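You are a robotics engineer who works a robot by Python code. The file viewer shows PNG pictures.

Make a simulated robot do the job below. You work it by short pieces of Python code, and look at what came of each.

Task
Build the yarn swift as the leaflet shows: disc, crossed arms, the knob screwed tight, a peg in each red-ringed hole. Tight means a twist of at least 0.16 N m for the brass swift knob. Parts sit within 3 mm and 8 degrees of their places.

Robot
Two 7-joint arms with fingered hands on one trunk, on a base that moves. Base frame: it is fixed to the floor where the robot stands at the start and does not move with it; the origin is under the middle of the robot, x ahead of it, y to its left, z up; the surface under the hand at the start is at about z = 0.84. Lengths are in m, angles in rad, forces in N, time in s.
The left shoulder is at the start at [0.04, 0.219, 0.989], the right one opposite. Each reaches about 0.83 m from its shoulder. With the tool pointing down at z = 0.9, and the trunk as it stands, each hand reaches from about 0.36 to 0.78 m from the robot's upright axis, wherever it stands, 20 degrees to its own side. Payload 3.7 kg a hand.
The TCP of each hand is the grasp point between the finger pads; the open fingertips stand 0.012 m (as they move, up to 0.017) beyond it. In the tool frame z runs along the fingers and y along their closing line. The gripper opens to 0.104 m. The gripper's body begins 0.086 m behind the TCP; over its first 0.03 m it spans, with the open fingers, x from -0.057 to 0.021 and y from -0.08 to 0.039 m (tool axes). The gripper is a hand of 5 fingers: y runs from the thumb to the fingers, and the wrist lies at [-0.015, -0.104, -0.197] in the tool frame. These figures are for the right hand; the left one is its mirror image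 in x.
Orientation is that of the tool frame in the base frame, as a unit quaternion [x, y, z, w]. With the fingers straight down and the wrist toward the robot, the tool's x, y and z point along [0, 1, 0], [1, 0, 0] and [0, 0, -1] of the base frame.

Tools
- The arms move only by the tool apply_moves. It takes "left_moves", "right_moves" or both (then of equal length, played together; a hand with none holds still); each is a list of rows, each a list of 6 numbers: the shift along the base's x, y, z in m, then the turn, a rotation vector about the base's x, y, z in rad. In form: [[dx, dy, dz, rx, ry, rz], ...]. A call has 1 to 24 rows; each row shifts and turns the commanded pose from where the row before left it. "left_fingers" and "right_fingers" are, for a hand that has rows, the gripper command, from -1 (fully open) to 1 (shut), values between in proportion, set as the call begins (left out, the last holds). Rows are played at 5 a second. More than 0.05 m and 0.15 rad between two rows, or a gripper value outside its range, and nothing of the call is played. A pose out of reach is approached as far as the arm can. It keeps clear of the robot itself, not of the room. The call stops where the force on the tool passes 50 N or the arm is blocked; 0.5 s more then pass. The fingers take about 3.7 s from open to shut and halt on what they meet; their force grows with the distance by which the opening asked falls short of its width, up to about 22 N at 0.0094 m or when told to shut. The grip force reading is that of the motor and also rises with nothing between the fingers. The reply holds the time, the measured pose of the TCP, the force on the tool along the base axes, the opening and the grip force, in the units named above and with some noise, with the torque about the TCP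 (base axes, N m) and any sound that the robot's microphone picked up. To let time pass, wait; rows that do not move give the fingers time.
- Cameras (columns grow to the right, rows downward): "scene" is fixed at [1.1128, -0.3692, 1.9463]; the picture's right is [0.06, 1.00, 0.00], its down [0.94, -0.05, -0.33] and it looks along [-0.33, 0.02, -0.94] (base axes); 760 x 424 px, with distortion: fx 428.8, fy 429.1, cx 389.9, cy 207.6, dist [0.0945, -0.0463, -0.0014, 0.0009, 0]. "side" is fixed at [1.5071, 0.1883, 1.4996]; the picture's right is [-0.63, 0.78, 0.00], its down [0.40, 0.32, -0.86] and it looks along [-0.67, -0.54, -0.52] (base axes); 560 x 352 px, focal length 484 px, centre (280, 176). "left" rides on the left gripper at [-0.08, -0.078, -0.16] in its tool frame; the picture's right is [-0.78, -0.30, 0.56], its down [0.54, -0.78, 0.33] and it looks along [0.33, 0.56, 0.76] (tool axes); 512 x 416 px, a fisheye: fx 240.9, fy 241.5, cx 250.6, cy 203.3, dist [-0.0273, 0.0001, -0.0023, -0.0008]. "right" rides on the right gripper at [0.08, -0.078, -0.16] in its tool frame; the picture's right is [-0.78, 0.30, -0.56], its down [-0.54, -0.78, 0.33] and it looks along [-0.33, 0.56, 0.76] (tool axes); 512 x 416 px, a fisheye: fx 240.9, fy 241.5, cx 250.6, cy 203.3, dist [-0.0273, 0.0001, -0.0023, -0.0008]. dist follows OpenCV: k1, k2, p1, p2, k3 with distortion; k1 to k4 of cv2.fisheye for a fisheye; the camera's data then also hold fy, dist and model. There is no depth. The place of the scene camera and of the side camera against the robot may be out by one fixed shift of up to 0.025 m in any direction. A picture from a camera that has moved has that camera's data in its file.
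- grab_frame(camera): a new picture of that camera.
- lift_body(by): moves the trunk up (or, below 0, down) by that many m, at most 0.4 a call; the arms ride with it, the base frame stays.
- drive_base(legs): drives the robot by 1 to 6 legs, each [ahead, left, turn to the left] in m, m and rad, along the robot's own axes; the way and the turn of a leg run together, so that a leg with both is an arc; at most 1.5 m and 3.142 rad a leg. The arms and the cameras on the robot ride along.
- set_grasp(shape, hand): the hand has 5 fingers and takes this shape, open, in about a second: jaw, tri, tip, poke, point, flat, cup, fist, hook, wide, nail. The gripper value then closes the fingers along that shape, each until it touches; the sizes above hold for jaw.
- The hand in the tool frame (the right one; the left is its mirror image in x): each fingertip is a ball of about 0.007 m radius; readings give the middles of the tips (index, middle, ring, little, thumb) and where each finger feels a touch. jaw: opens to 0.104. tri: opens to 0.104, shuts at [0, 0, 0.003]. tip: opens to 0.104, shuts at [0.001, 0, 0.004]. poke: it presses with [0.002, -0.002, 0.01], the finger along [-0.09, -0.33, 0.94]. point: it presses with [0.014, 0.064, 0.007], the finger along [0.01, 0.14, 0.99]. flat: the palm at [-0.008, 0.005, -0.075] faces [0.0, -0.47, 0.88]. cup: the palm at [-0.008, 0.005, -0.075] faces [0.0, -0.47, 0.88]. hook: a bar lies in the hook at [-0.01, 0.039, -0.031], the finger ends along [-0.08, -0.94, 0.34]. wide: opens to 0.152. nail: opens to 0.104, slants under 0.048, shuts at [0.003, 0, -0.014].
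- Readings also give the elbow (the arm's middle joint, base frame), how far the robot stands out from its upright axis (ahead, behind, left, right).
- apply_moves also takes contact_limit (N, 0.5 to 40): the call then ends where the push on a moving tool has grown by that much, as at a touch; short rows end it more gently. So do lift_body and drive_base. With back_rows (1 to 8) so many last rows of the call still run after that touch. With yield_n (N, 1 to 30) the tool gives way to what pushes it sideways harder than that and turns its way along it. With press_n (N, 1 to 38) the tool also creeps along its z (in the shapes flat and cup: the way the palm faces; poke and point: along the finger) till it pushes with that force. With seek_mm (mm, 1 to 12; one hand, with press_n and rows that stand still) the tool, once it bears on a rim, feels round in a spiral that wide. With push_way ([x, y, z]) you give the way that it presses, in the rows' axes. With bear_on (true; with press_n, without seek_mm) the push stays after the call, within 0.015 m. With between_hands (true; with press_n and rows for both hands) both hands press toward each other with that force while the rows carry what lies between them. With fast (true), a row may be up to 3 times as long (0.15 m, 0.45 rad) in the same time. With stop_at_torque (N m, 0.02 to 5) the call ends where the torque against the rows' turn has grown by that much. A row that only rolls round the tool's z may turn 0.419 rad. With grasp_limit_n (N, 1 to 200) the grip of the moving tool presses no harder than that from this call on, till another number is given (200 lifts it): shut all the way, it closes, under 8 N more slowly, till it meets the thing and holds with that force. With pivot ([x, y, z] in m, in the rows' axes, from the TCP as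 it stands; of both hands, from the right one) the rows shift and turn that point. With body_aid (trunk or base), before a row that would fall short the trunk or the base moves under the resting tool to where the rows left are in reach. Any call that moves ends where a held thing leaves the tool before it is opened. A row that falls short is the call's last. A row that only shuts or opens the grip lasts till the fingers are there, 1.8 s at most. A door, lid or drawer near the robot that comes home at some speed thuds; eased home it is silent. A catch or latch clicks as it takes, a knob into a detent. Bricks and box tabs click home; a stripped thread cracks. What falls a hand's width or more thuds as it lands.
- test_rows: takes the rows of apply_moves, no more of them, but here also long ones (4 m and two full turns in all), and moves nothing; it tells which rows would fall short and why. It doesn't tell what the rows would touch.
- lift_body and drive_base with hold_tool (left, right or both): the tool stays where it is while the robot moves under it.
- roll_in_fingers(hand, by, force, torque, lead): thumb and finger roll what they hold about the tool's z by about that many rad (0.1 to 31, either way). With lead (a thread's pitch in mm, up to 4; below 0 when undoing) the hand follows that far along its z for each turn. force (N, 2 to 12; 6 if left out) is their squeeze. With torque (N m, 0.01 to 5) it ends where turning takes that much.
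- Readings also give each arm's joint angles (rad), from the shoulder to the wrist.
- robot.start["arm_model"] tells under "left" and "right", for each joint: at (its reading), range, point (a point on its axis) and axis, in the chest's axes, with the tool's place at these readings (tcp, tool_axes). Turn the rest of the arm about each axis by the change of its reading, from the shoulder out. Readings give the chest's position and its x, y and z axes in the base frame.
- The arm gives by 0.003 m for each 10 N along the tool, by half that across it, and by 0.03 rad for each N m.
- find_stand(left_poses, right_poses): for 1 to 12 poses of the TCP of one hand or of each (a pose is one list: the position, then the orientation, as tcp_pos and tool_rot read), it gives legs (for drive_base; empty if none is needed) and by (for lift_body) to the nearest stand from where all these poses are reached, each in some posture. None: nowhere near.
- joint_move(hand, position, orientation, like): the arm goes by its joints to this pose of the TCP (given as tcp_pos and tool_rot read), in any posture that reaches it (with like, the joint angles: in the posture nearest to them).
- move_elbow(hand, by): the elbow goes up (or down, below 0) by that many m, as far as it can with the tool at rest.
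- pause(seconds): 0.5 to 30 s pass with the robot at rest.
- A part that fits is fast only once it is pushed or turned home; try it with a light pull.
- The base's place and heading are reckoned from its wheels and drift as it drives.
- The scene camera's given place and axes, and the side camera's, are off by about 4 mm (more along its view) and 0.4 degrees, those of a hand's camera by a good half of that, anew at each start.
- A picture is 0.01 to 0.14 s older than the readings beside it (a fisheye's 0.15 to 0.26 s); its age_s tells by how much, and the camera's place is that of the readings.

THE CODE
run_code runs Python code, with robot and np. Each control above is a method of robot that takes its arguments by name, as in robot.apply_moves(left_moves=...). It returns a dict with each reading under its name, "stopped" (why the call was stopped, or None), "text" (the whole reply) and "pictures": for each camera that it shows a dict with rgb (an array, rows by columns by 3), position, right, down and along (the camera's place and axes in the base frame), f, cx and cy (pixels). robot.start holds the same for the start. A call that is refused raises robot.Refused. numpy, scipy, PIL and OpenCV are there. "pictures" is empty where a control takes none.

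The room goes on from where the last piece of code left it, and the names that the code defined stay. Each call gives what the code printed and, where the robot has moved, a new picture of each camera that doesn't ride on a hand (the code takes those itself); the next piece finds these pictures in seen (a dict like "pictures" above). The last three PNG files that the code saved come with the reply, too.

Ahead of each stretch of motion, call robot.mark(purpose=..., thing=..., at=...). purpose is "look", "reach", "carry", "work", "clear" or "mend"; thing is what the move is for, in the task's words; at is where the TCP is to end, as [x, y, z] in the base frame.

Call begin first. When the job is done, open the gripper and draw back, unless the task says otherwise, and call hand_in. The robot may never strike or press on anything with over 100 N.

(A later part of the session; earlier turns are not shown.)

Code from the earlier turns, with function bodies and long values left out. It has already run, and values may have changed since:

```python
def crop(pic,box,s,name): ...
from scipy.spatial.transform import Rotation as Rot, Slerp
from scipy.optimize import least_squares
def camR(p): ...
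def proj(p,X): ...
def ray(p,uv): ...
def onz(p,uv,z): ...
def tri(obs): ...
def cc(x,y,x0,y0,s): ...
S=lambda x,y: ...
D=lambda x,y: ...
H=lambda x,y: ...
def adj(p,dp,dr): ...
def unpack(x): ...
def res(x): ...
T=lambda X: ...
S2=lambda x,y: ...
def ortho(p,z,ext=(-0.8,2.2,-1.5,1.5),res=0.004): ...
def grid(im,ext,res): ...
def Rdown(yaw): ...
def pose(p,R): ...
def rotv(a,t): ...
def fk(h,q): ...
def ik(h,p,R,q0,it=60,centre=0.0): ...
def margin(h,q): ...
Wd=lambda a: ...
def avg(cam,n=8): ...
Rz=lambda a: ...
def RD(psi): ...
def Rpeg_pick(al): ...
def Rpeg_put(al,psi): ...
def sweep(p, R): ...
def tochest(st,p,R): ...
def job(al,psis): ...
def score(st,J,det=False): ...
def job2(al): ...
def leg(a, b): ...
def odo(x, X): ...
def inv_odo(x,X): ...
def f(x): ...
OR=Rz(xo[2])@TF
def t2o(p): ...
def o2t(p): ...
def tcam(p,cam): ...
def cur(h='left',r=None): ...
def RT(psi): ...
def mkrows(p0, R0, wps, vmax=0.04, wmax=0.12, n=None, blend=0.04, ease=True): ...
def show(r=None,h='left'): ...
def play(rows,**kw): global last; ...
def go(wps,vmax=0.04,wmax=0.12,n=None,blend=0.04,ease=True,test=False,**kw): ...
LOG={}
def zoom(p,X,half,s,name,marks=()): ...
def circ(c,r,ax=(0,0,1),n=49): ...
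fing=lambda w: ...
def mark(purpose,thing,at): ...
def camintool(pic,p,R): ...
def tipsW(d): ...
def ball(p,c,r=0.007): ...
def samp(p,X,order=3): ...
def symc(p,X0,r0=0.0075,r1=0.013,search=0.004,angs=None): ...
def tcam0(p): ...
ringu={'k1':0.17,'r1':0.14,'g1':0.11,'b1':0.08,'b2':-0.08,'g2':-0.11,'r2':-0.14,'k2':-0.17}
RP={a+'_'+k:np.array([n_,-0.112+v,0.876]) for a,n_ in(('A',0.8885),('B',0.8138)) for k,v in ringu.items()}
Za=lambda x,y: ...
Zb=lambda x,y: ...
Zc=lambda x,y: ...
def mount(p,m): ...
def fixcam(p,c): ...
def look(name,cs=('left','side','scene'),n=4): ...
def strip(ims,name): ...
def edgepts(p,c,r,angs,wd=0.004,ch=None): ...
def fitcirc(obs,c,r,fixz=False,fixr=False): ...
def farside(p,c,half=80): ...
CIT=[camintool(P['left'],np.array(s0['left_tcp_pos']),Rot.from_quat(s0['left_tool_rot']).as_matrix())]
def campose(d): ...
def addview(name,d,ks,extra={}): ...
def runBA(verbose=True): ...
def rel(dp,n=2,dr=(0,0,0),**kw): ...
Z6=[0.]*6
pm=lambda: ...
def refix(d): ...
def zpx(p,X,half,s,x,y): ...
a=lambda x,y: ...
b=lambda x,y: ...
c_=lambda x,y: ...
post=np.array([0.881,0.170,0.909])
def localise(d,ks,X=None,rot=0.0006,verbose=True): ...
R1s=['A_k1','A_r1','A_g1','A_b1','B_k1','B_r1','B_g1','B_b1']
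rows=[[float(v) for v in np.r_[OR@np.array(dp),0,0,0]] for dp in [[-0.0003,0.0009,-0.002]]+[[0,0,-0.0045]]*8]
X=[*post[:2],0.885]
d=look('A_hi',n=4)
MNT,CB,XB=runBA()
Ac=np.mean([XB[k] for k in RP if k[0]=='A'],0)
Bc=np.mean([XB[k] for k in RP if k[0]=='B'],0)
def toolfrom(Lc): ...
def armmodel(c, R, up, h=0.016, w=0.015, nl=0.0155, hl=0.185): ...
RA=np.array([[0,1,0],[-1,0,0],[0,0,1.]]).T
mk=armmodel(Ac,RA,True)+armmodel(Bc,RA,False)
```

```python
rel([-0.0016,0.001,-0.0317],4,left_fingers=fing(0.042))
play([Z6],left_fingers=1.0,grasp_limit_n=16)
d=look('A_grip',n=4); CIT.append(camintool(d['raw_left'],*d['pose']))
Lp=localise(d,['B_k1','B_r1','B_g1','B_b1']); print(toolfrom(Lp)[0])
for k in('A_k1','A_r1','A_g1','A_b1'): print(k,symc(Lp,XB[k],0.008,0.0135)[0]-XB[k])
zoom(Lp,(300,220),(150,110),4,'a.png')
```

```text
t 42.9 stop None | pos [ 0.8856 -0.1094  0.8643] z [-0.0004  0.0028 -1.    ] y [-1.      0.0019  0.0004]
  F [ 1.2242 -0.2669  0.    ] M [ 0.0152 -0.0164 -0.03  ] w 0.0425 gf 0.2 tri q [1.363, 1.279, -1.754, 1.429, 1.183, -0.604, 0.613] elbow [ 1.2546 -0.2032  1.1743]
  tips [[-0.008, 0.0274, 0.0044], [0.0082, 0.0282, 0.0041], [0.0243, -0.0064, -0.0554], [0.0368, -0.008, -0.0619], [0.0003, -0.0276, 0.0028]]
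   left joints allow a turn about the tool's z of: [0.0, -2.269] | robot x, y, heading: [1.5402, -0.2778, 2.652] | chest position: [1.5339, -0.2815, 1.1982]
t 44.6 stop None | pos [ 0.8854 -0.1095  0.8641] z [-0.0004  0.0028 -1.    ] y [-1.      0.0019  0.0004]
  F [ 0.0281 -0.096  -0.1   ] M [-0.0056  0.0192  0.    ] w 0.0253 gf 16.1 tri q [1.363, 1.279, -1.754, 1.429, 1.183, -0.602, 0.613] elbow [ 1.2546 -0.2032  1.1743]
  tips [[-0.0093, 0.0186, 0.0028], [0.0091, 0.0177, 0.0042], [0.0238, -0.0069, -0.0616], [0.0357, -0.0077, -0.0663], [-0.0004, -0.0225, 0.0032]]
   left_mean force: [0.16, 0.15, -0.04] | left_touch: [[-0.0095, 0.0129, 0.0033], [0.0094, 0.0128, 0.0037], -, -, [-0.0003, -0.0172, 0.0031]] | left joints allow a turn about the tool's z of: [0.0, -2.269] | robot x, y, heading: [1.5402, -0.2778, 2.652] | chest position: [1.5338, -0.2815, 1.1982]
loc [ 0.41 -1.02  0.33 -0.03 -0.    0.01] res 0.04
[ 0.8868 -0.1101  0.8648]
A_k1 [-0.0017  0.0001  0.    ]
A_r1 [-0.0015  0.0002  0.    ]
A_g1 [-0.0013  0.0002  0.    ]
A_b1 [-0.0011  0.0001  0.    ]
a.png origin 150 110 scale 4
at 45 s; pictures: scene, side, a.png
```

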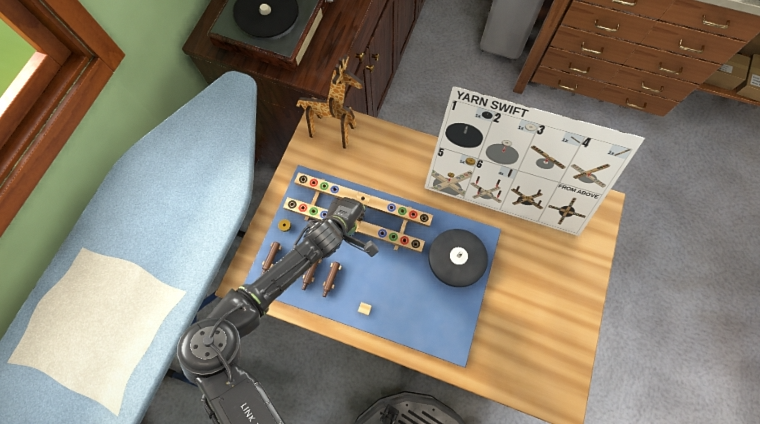

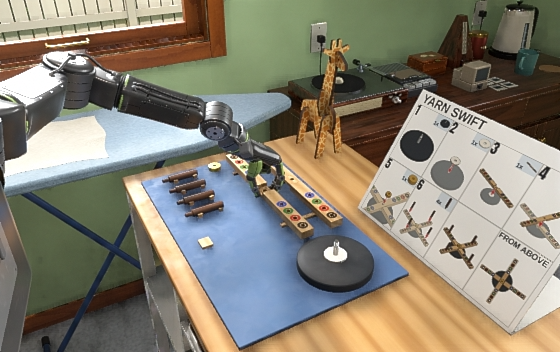

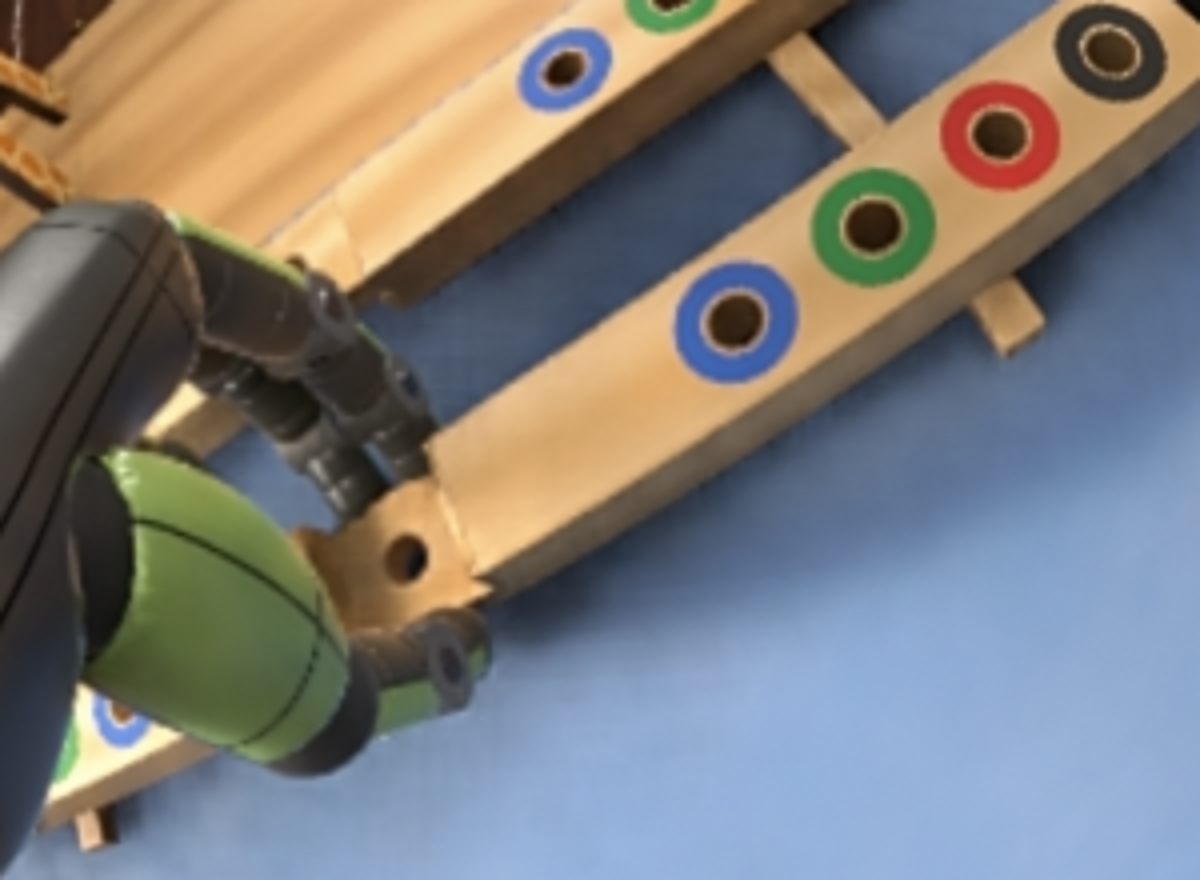

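```python
mark('carry','lower arm (notch up)',[*post[:2],0.888])
p,R=cur()
wps=[([0.887,-0.110,0.95],RT(0)),([*post[:2],0.955],RT(45)),([*post[:2],0.94],RT(45))]
go(wps,vmax=0.032,wmax=0.09,blend=0.025,test=True)
go(wps,vmax=0.032,wmax=0.09,blend=0.025)
d=look('A_over',n=6); CIT.append(camintool(d['raw_left'],*d['pose']))
zoom(d['left'],(256,208),(256,208),2.5,'a.png',list(XB.values())+pm())
```

```text
14 every row is in reach
left fingertips at the last pose, as now bent (base frame): [[0.892, -0.207, 0.937], [0.9, -0.223, 0.936], [0.93, -0.224, 1.002], [0.936, -0.234, 1.007], [0.931, -0.196, 0.937]]
t 47.9 stop None | pos [0.8836 0.1696 0.9403] z [-0.001  -0.0039 -1.    ] y [-0.7094 -0.7048  0.0034]
  F [-0.2435 -0.5922 -1.8   ] M [ 0.0124 -0.0068  0.    ] w 0.0247 gf 16.0 tri q [1.518, 0.545, -1.681, 1.456, 0.932, -1.658, 1.923] elbow [ 1.1124 -0.0211  1.179 ]
  tips [[-0.0085, 0.0183, 0.004], [0.0091, 0.0177, 0.0042], [0.0255, -0.005, -0.0654], [0.037, -0.005, -0.0707], [-0.0004, -0.0225, 0.0032]]
   left_touch: [[-0.008, 0.0129, 0.0042], [0.0088, 0.0125, 0.0041], -, -, [0.0003, -0.017, 0.0026]] | left joints allow a turn about the tool's z of: [2.967, -1.222] | robot x, y, heading: [1.5402, -0.2778, 2.652] | chest position: [1.5342, -0.2798, 1.1963]
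a.png origin 0 0 scale 2.5
at 48 s; pictures: scene, side, a.png
```

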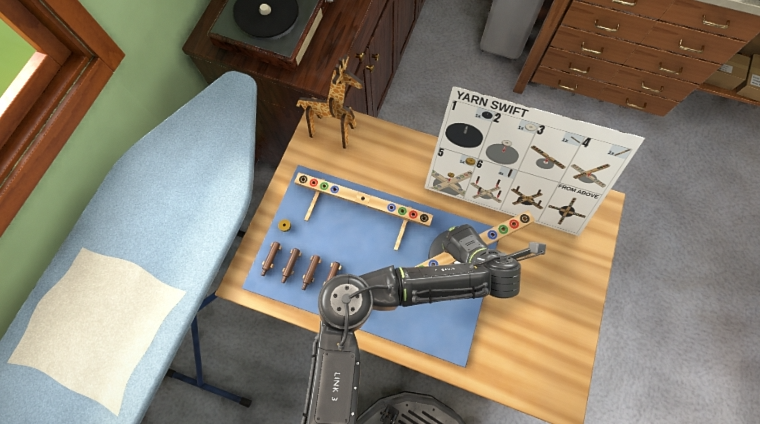

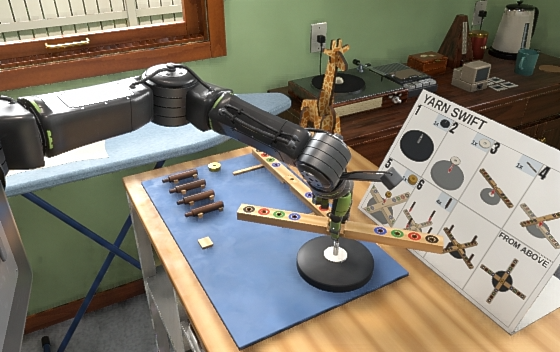

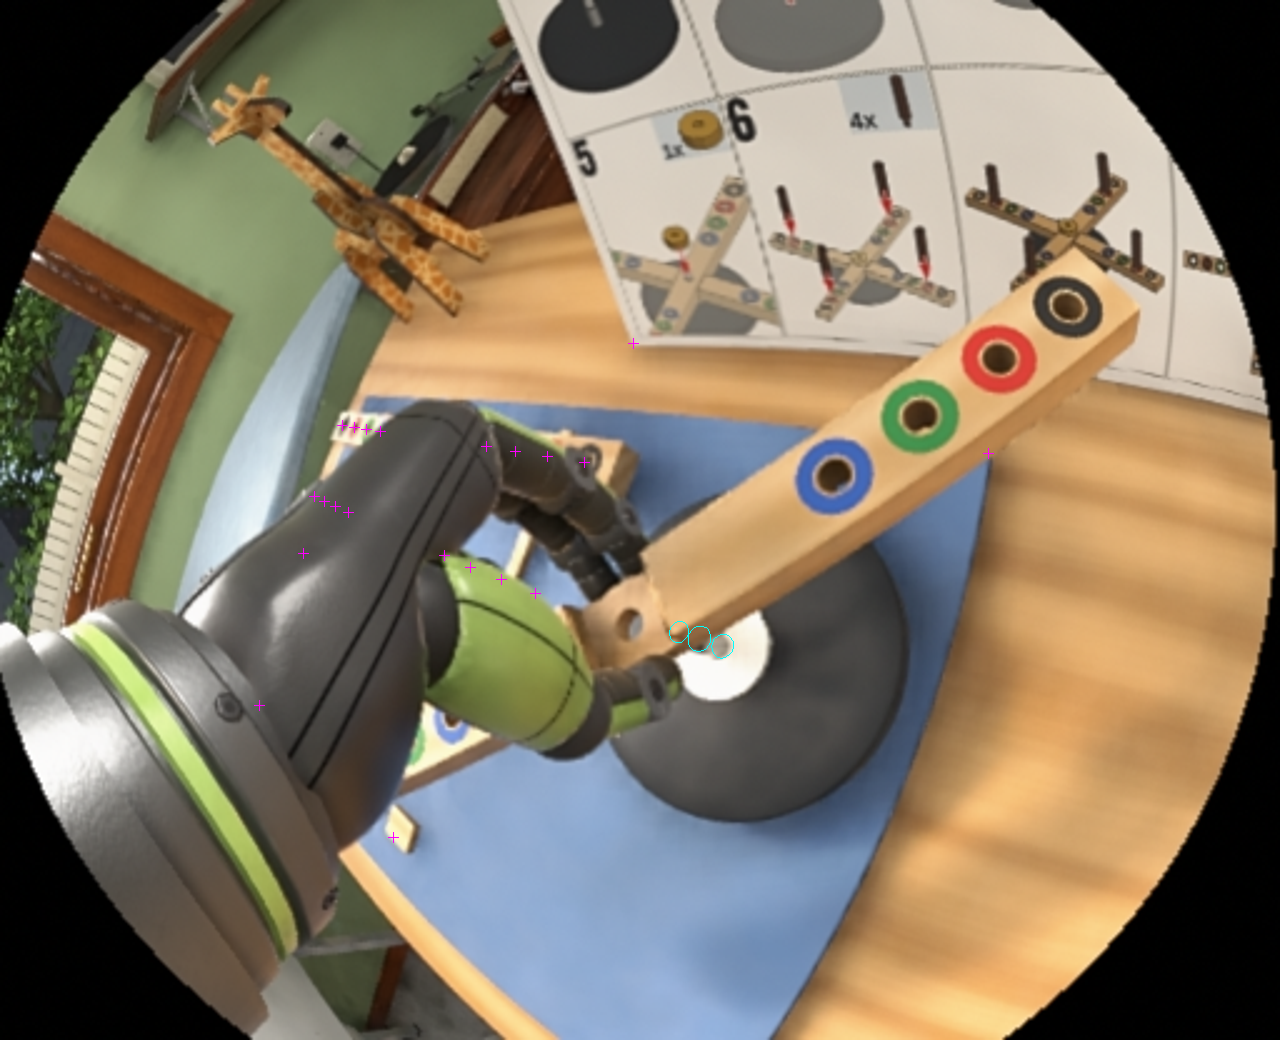

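```python
SC=np.linalg.norm(XB['A_k1']-XB['A_k2'])/0.34; print('scale',SC)
def fitarm(d,c0,a0,vis,verbose=True):
    c=np.array(c0,float); a=np.array(a0,float)
    for it in range(2):
        ob=[(d[cam],ringu[k]*SC,symc(d[cam],c+a*ringu[k]*SC,0.0075,0.013)[1]) for cam,ks in vis.items() for k in ks]
        def f(x):
            aa=np.array([np.cos(x[3])*np.cos(x[4]),np.sin(x[3])*np.cos(x[4]),np.sin(x[4])]); f.a=aa
            return np.concatenate([proj(p,x[:3]+aa*t)[0]-uv for p,t,uv in ob])
        s=least_squares(f,[*c,np.arctan2(a[1],a[0]),np.arcsin(a[2])],loss='soft_l1',f_scale=0.2,x_scale=0.001); f(s.x); c=s.x[:3]; a=f.a
    if verbose: print('arm centre',c,'yaw %.2f pitch %.2f'%tuple(np.degrees(s.x[3:])),'res',np.round(np.abs(s.fun).max(),2),np.round(s.fun.std(),2))
    return c,a
p,R=cur(); K1=['k1','r1','g1','b1']; K2=['k2','r2','g2','b2']
cA,aA=fitarm(d,p+R@[0.0015,-0.001,-0.0087],-R[:,0],{'side':K1+K2,'scene':K1})
# post from the disc as seen earlier by the same two cameras
dd=LOG['A_hi']; refix(dd)
X,e=tri([(dd[c],symc(dd[c],[*post[:2],0.876],0.018,0.027)[1]) for c in('side','scene')]); print('disc centre',X,e)
for c in('side','scene'): print(c,fitcirc([(dd[c],edgepts(dd[c],[*post[:2],0.877],0.022,np.arange(0,360,10),0.005))],np.array([*post[:2],0.877]),0.022,fixz=True))
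c0=np.array([*post[:2],0.877]); print('hand cam disc',fitcirc([(d['left'],edgepts(d['left'],c0,0.022,np.arange(-10,150,8),0.003))],c0,0.022,fixz=True))
print('hand cam hole',symc(d['left'],cA-[0,0,0.009],0.003,0.008)[0],toolfrom(d['left'])[0])
```

```text
scale 0.998441957853179
arm centre [0.8835 0.1695 0.9492] yaw 135.46 pitch -0.38 res 0.13 0.05
disc centre [0.8813 0.17   0.8762] [array([-0.,  0.]), array([ 0., -0.])]
side (array([0.8818, 0.1707, 0.877 , 0.0227]), 0.61)
scene (array([0.8815, 0.1698, 0.877 , 0.0224]), 0.33)
hand cam disc (array([0.8819, 0.171 , 0.8769, 0.0221]), 0.18)
hand cam hole [0.8904 0.168  0.9402] [0.8826 0.1703 0.9399]
at 48 s; pictures: none, as the robot has not moved
```

```python
post=np.array([0.8811,0.170,0.909])
print('hand cam hole',onz(d['left'],H(629,623),cA[2]-0.009)-[0.0007,0.001,0])
dp=np.array([post[0]-cA[0],post[1]-cA[1],-0.019])
rel(dp,3)
d=look('A_near',n=4); CIT.append(camintool(d['raw_left'],*d['pose']))
cA,aA=fitarm(d,cA+dp,aA,{'side':K1+K2,'scene':K1})
```

```text
hand cam hole [0.8826 0.1691 0.9402]
t 49.7 stop None | pos [0.8793 0.1714 0.9206] z [ 0.0009 -0.0044 -1.    ] y [-0.7106 -0.7036  0.0024]
  F [-0.4003  0.2996 -2.    ] M [0.004 0.022 0.03 ] w 0.0247 gf 15.7 tri q [1.484, 0.532, -1.688, 1.428, 0.906, -1.625, 1.929] elbow [ 1.1135 -0.0181  1.1679]
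  tips [[-0.0085, 0.0183, 0.004], [0.0091, 0.0177, 0.0042], [0.0255, -0.005, -0.0654], [0.037, -0.005, -0.0707], [-0.0004, -0.0225, 0.0032]]
   left_touch: [[-0.0081, 0.0134, 0.0048], [0.0097, 0.0138, 0.004], -, -, [0.0001, -0.0169, 0.0031]] | left joints allow a turn about the tool's z of: [2.793, -1.222] | robot x, y, heading: [1.5402, -0.2778, 2.652] | chest position: [1.5343, -0.2794, 1.1963]
arm centre [0.8805 0.1702 0.9302] yaw 135.35 pitch -0.46 res 0.1 0.04
at 50 s; pictures: scene, side
```

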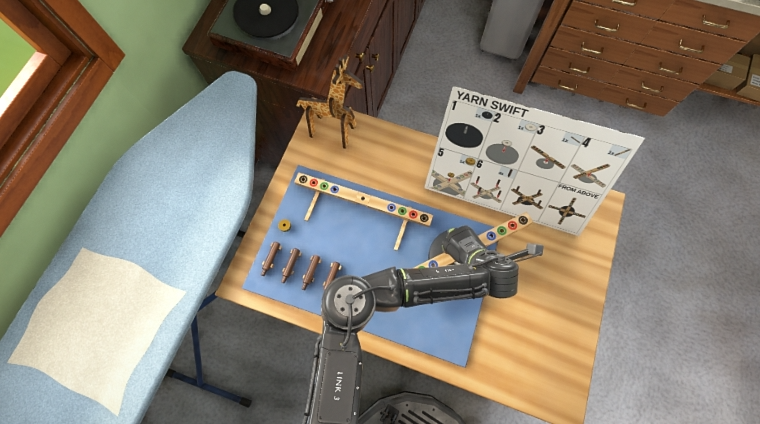

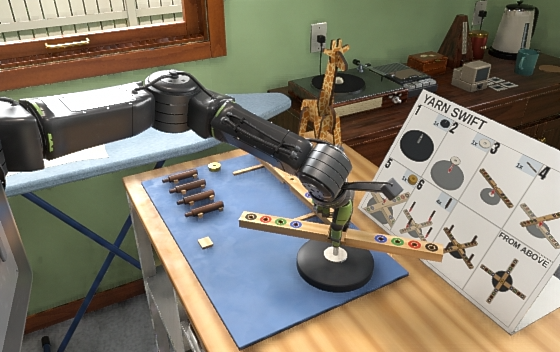

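```python
def rws(dps): return [[float(v) for v in np.r_[OR@np.array(dp[:3],float),OR@np.array(dp[3:] if len(dp)>3 else [0,0,0],float)]] for dp in dps]
play(rws([[0.0008,0,-0.002]]+[[0,0,-0.0044]]*8),contact_limit=3.5)
d=look('A_down',n=4); CIT.append(camintool(d['raw_left'],*d['pose']))
p,R=cur(); cA,aA=fitarm(d,[*post[:2],p[2]+0.009],aA,{'side':K1+K2,'scene':K1})
strip([zoom(d['left'],X,40,10,None),zoom(d['side'],X,(30,30),13.33,None)],'a.png')
```

```text
t 52.3 stop stopped in row 9 (left hand): the force on the tool changed by as much as was asked; the commanded pose now lies on the row's line, as far along as the tool got | pos [0.8801 0.1705 0.8867] z [ 0.0004 -0.0063 -1.    ] y [-0.7094 -0.7048  0.0041]
  F [-0.7795 -0.5407  0.2   ] M [-0.0412 -0.0016 -0.03  ] w 0.0243 gf 16.2 tri q [1.429, 0.515, -1.719, 1.393, 0.873, -1.569, 1.96] elbow [ 1.1116 -0.0115  1.1533]
  tips [[-0.0093, 0.0187, 0.0039], [0.0091, 0.0177, 0.0042], [0.0259, -0.0038, -0.065], [0.037, -0.005, -0.0707], [-0.0004, -0.0225, 0.0032]]
   left_touch: [[-0.0098, 0.0126, 0.0037], [0.0089, 0.014, 0.0048], -, -, [0.0002, -0.0175, 0.0035]] | left joints allow a turn about the tool's z of: [2.793, -1.047] | robot x, y, heading: [1.5402, -0.2778, 2.652] | chest position: [1.5341, -0.2809, 1.1992] | stopped in row 9 (left hand): the force on the tool changed by as much as was asked; the commanded pose now lies on the row's line, as far along as the tool got
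arm centre [0.8814 0.1699 0.8964] yaw 134.36 pitch -0.79 res 0.16 0.05
at 52 s; pictures: scene, side, a.png
```

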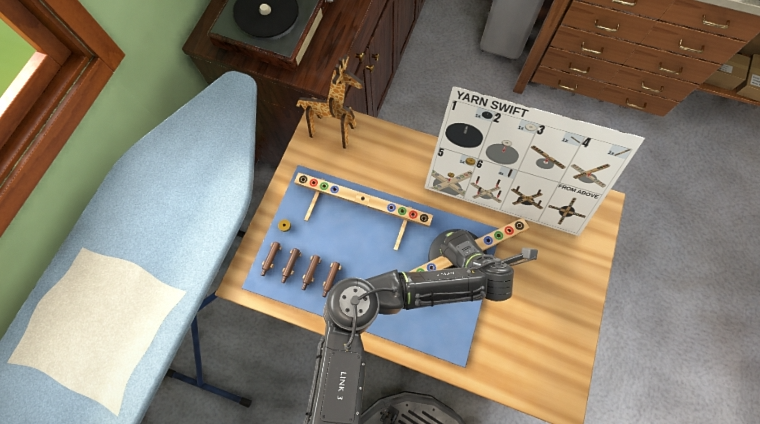

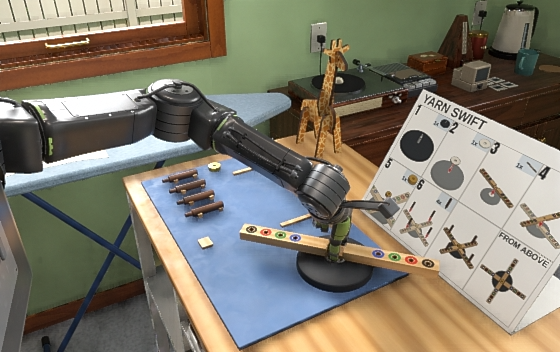

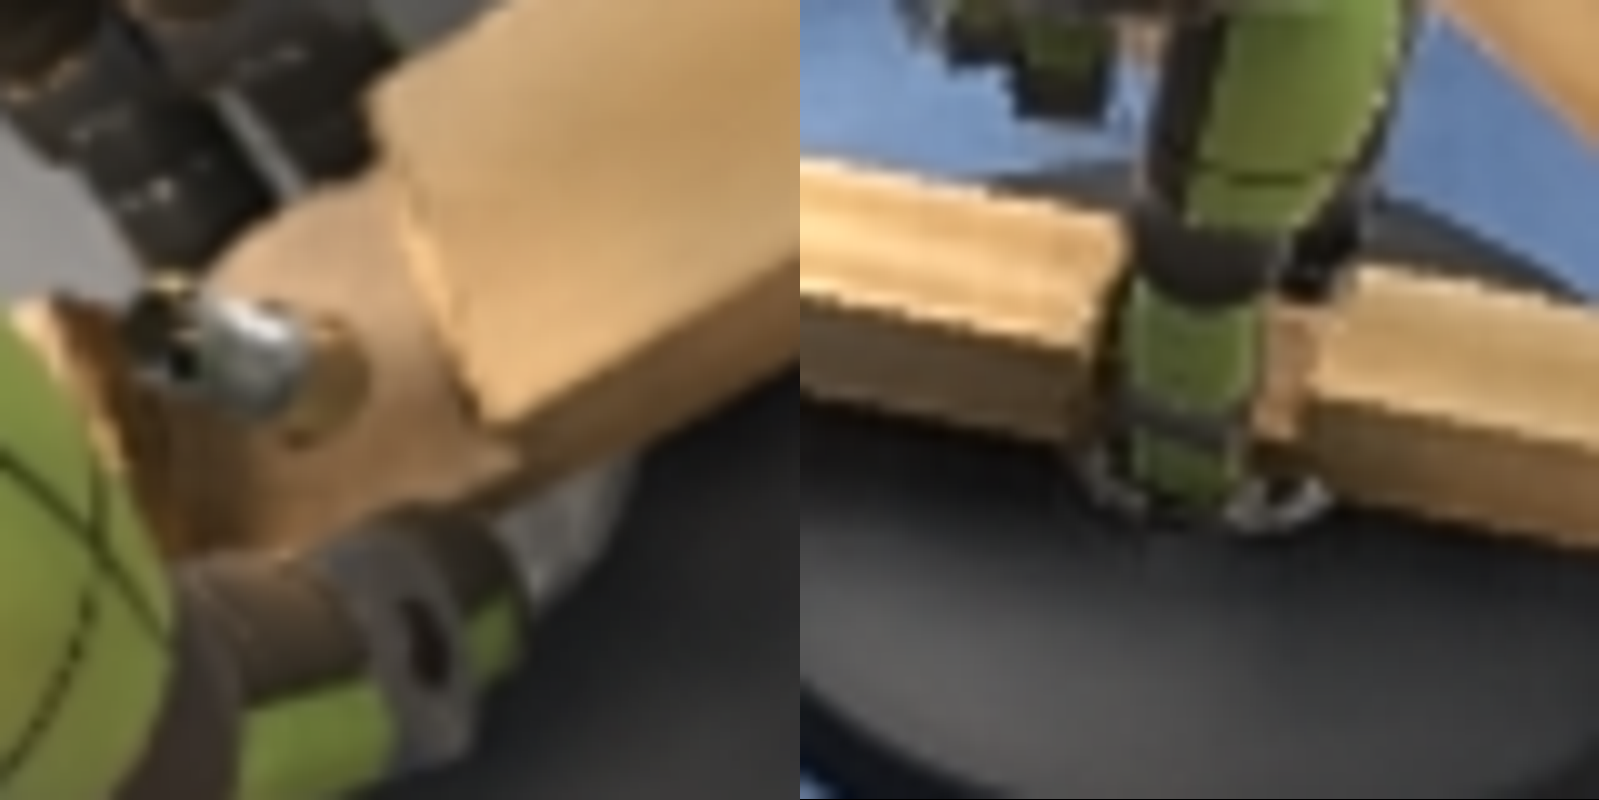

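```python
mark('clear','lower arm (notch up)',[*post[:2],0.95])
play([Z6],left_fingers=fing(0.044))
mark('reach','upper arm (notch down)',[Bc[0],Bc[1],0.873])
go([([*post[:2],0.957],RT(45)),([Bc[0],Bc[1]+0.01,0.95],RT(0)),([Bc[0]-0.0015,Bc[1],0.892],RT(0))],vmax=0.038,blend=0.025)
d=look('B_hi',n=4); CIT.append(camintool(d['raw_left'],*d['pose']))
cA,aA=fitarm(d,cA,aA,{'side':K1+K2,'scene':K1+K2})
Lp=localise(d,['B_k1','B_r1','B_g1','B_b1']); print(toolfrom(Lp)[0])
zoom(Lp,(256,208),(256,208),2.5,'a.png',armmodel(Bc,RA,False,h=0.018,hl=0.19))
```

```text
t 53.6 stop None | pos [0.8805 0.1702 0.8867] z [ 0.0009 -0.0044 -1.    ] y [-0.7094 -0.7048  0.0024]
  F [-0.6157 -0.3885 -0.1   ] M [-0.0164 -0.0152  0.02  ] w 0.044 gf 0.1 tri q [1.428, 0.518, -1.719, 1.395, 0.873, -1.567, 1.96] elbow [ 1.1116 -0.0115  1.1533]
  tips [[-0.0093, 0.0286, 0.0044], [0.0091, 0.0295, 0.0037], [0.0255, -0.0074, -0.0572], [0.0356, -0.0082, -0.0623], [-0.001, -0.0296, 0.0028]]
   left_mean force: [-0.08, -0.12, 0.07] | left joints allow a turn about the tool's z of: [2.793, -1.047] | robot x, y, heading: [1.5402, -0.2778, 2.652] | chest position: [1.5343, -0.2808, 1.1992]
t 57.3 stop None | pos [ 0.8121 -0.1107  0.8929] z [ 0.0028  0.0004 -1.    ] y [-1.     -0.0093 -0.0028]
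  F [-0.3558 -0.2083 -0.4   ] M [-0.0152  0.0164 -0.01  ] w 0.0438 gf 0.0 tri q [1.372, 1.07, -1.628, 1.066, 1.401, -0.695, 0.323] elbow [ 1.2021 -0.1604  1.1614]
  tips [[-0.0093, 0.0286, 0.0044], [0.0091, 0.0295, 0.0037], [0.0257, -0.0065, -0.0559], [0.0363, -0.0081, -0.0618], [-0.001, -0.0296, 0.0028]]
   left joints allow a turn about the tool's z of: [0.698, -1.571] | robot x, y, heading: [1.5402, -0.2778, 2.652] | chest position: [1.5347, -0.2805, 1.1977]
arm centre [0.8817 0.17   0.8943] yaw 135.11 pitch -0.04 res 0.09 0.03
loc [ 1.19 -2.07 -0.08 -0.06 -0.04  0.02] res 0.06
[ 0.8126 -0.1119  0.8927]
a.png origin 0 0 scale 2.5
at 57 s; pictures: scene, side, a.png
```

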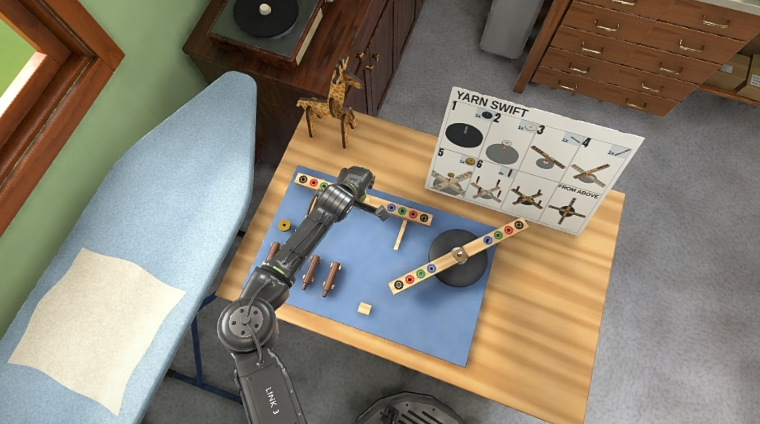

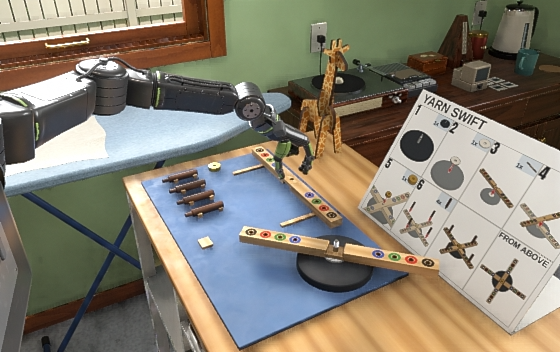

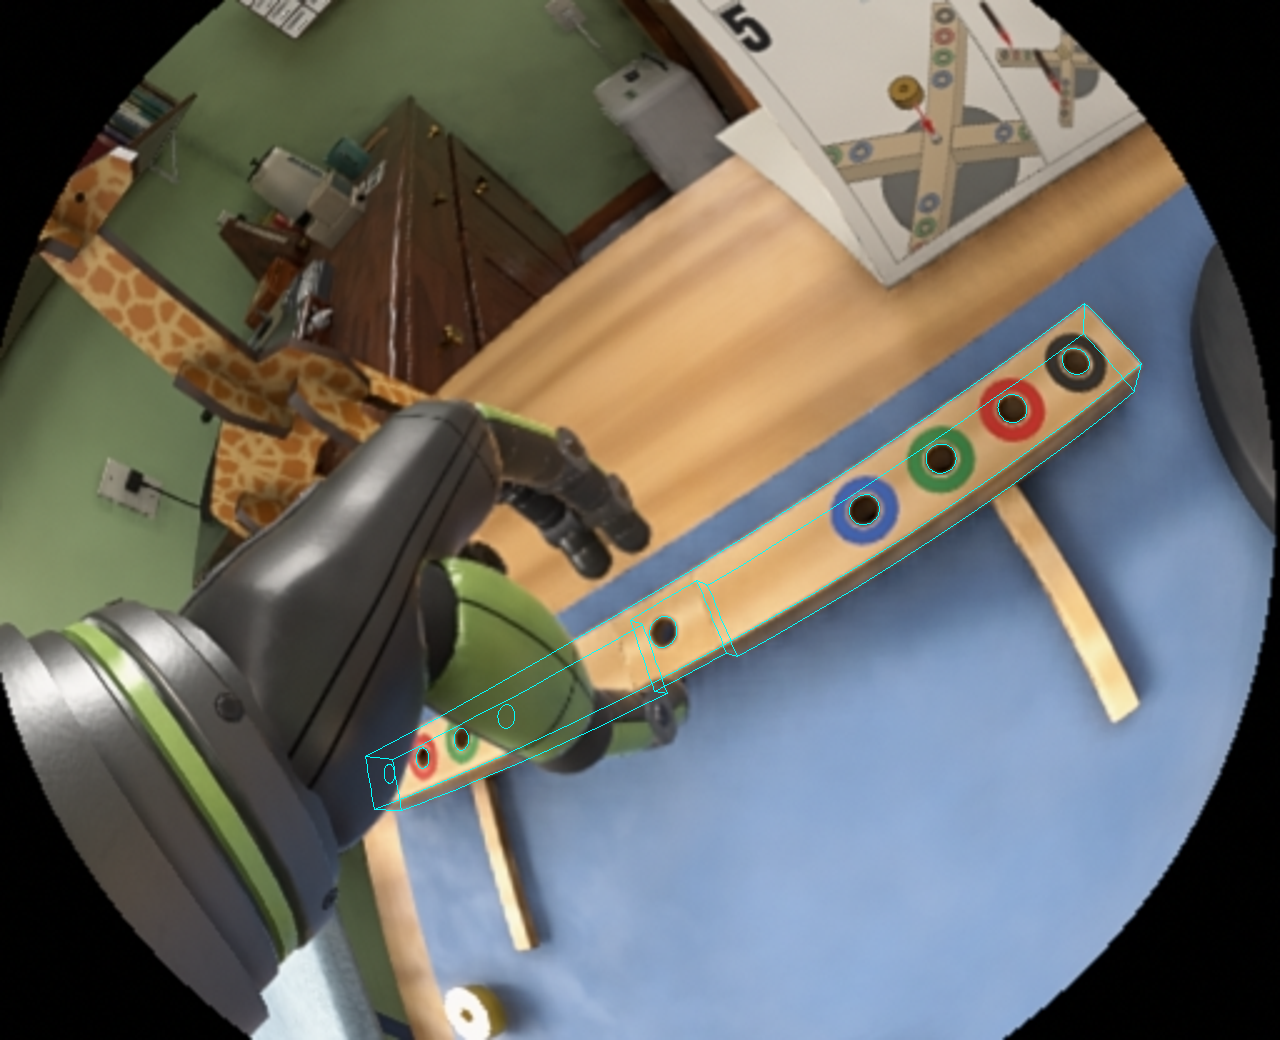

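```python
rel([-0.0015,0.0002,-0.0195],3,dr=[0,0,-0.014])
play([Z6],left_fingers=1.0,grasp_limit_n=16)
d=look('B_grip',n=4); CIT.append(camintool(d['raw_left'],*d['pose']))
Lp=localise(d,['B_k1','B_r1','B_g1','B_b1']); print(toolfrom(Lp)[0])
strip([zoom(Lp,Bc,50,8,None),zoom(d['side'],Bc,(30,30),13.33,None)],'a.png')
```

```text
t 58.4 stop None | pos [ 0.8106 -0.11    0.8745] z [ 0.  0. -1.] y [-1.      0.0091  0.    ]
  F [-0.0679 -0.1241 -0.6   ] M [ 0.0152 -0.0164 -0.02  ] w 0.0438 gf 0.1 tri q [1.344, 1.04, -1.658, 1.011, 1.457, -0.637, 0.267] elbow [ 1.1947 -0.1562  1.158 ]
  tips [[-0.0093, 0.0286, 0.0044], [0.0091, 0.0295, 0.0037], [0.0257, -0.0065, -0.0559], [0.0363, -0.0081, -0.0618], [-0.001, -0.0296, 0.0028]]
   left joints allow a turn about the tool's z of: [0.698, -1.571] | robot x, y, heading: [1.5402, -0.2778, 2.652] | chest position: [1.5342, -0.2805, 1.2]
t 60.1 stop None | pos [ 0.8105 -0.1101  0.874 ] z [ 0.0004 -0.0028 -1.    ] y [-1.      0.0091 -0.0004]
  F [-0.6437 -0.2926 -0.1   ] M [-0.0384 -0.0112  0.02  ] w 0.024 gf 15.7 tri q [1.342, 1.04, -1.658, 1.011, 1.457, -0.637, 0.267] elbow [ 1.1947 -0.1562  1.158 ]
  tips [[-0.0073, 0.0151, 0.0037], [0.0087, 0.0147, 0.0031], [0.0254, -0.0067, -0.0601], [0.0364, -0.0072, -0.0664], [0.0002, -0.0236, 0.003]]
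   left_mean force: [-0.01, -0.11, -0.08] | left_touch: [[-0.0086, 0.011, 0.0037], [0.0088, 0.0111, 0.0027], -, -, [-0.0005, -0.0187, 0.0023]] | left joints allow a turn about the tool's z of: [0.698, -1.571] | robot x, y, heading: [1.5402, -0.2778, 2.652] | chest position: [1.5341, -0.2804, 1.2]
loc [ 0.99  0.36 -0.16 -0.12 -0.03 -0.28] res 0.24
[ 0.8107 -0.1109  0.8732]
at 60 s; pictures: scene, side, a.png
```

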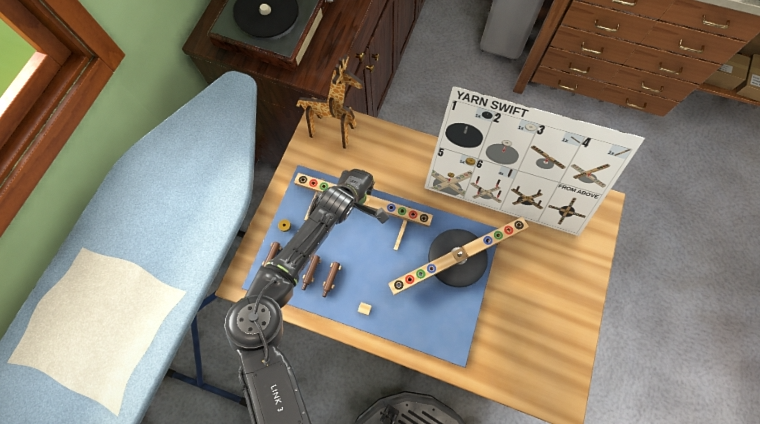

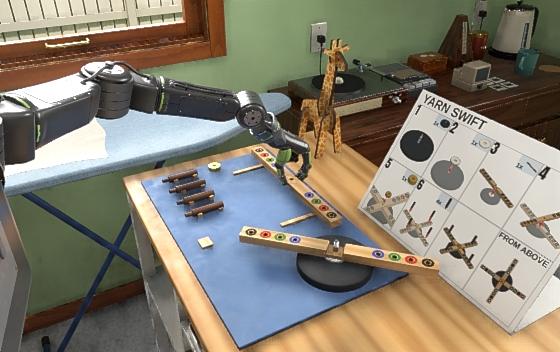

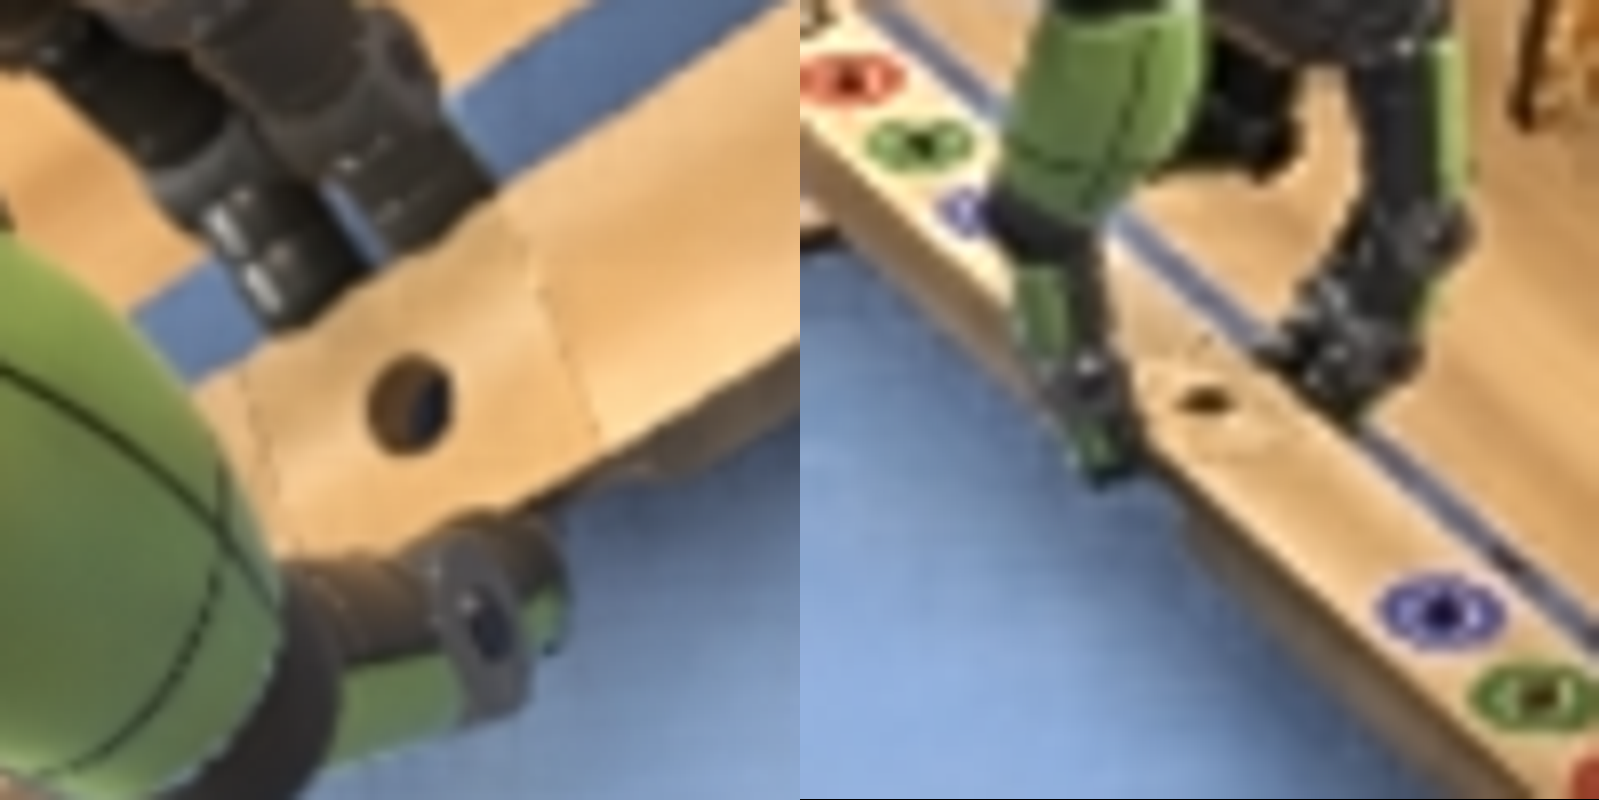

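```python
post=np.array([0.8813,0.170,0.909])
mark('carry','upper arm (notch down)',[0.879,0.172,0.905])
wps=[([0.811,-0.111,0.95],RT(-0.5)),([0.879,0.172,0.955],RT(-45.3)),([0.879,0.172,0.929],RT(-45.3))]
go(wps,vmax=0.032,wmax=0.09,blend=0.02)
d=look('B_over',n=6); CIT.append(camintool(d['raw_left'],*d['pose']))
zoom(d['left'],(256,208),(256,208),2.5,'a.png')
strip([zoom(d['scene'],post,90,5,None),zoom(d['side'],post,(110,90),4.5,None)],'b.png')
```

```text
t 63.9 stop None | pos [0.8779 0.1719 0.9276] z [ 0.0059  0.0058 -1.    ] y [-0.7001  0.714  -0.    ]
  F [ 0.0562 -0.192  -2.    ] M [ 0.0152 -0.0164 -0.01  ] w 0.0226 gf 15.8 tri q [1.442, 0.862, -1.607, 1.456, 1.499, -0.782, 0.016] elbow [ 1.1577 -0.1097  1.169 ]
  tips [[-0.0094, 0.0149, 0.0043], [0.0085, 0.0164, 0.0042], [0.025, -0.0049, -0.0663], [0.0377, -0.0062, -0.0697], [0.0014, -0.024, 0.0027]]
   left_touch: [[-0.0086, 0.0113, 0.0041], [0.0092, 0.0108, 0.0046], -, -, [0.0017, -0.0185, 0.0031]] | left joints allow a turn about the tool's z of: [1.222, -2.793] | robot x, y, heading: [1.5402, -0.2778, 2.652] | chest position: [1.5335, -0.2799, 1.1987]
a.png origin 0 0 scale 2.5
at 64 s; pictures: scene, side, a.png, b.png
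```

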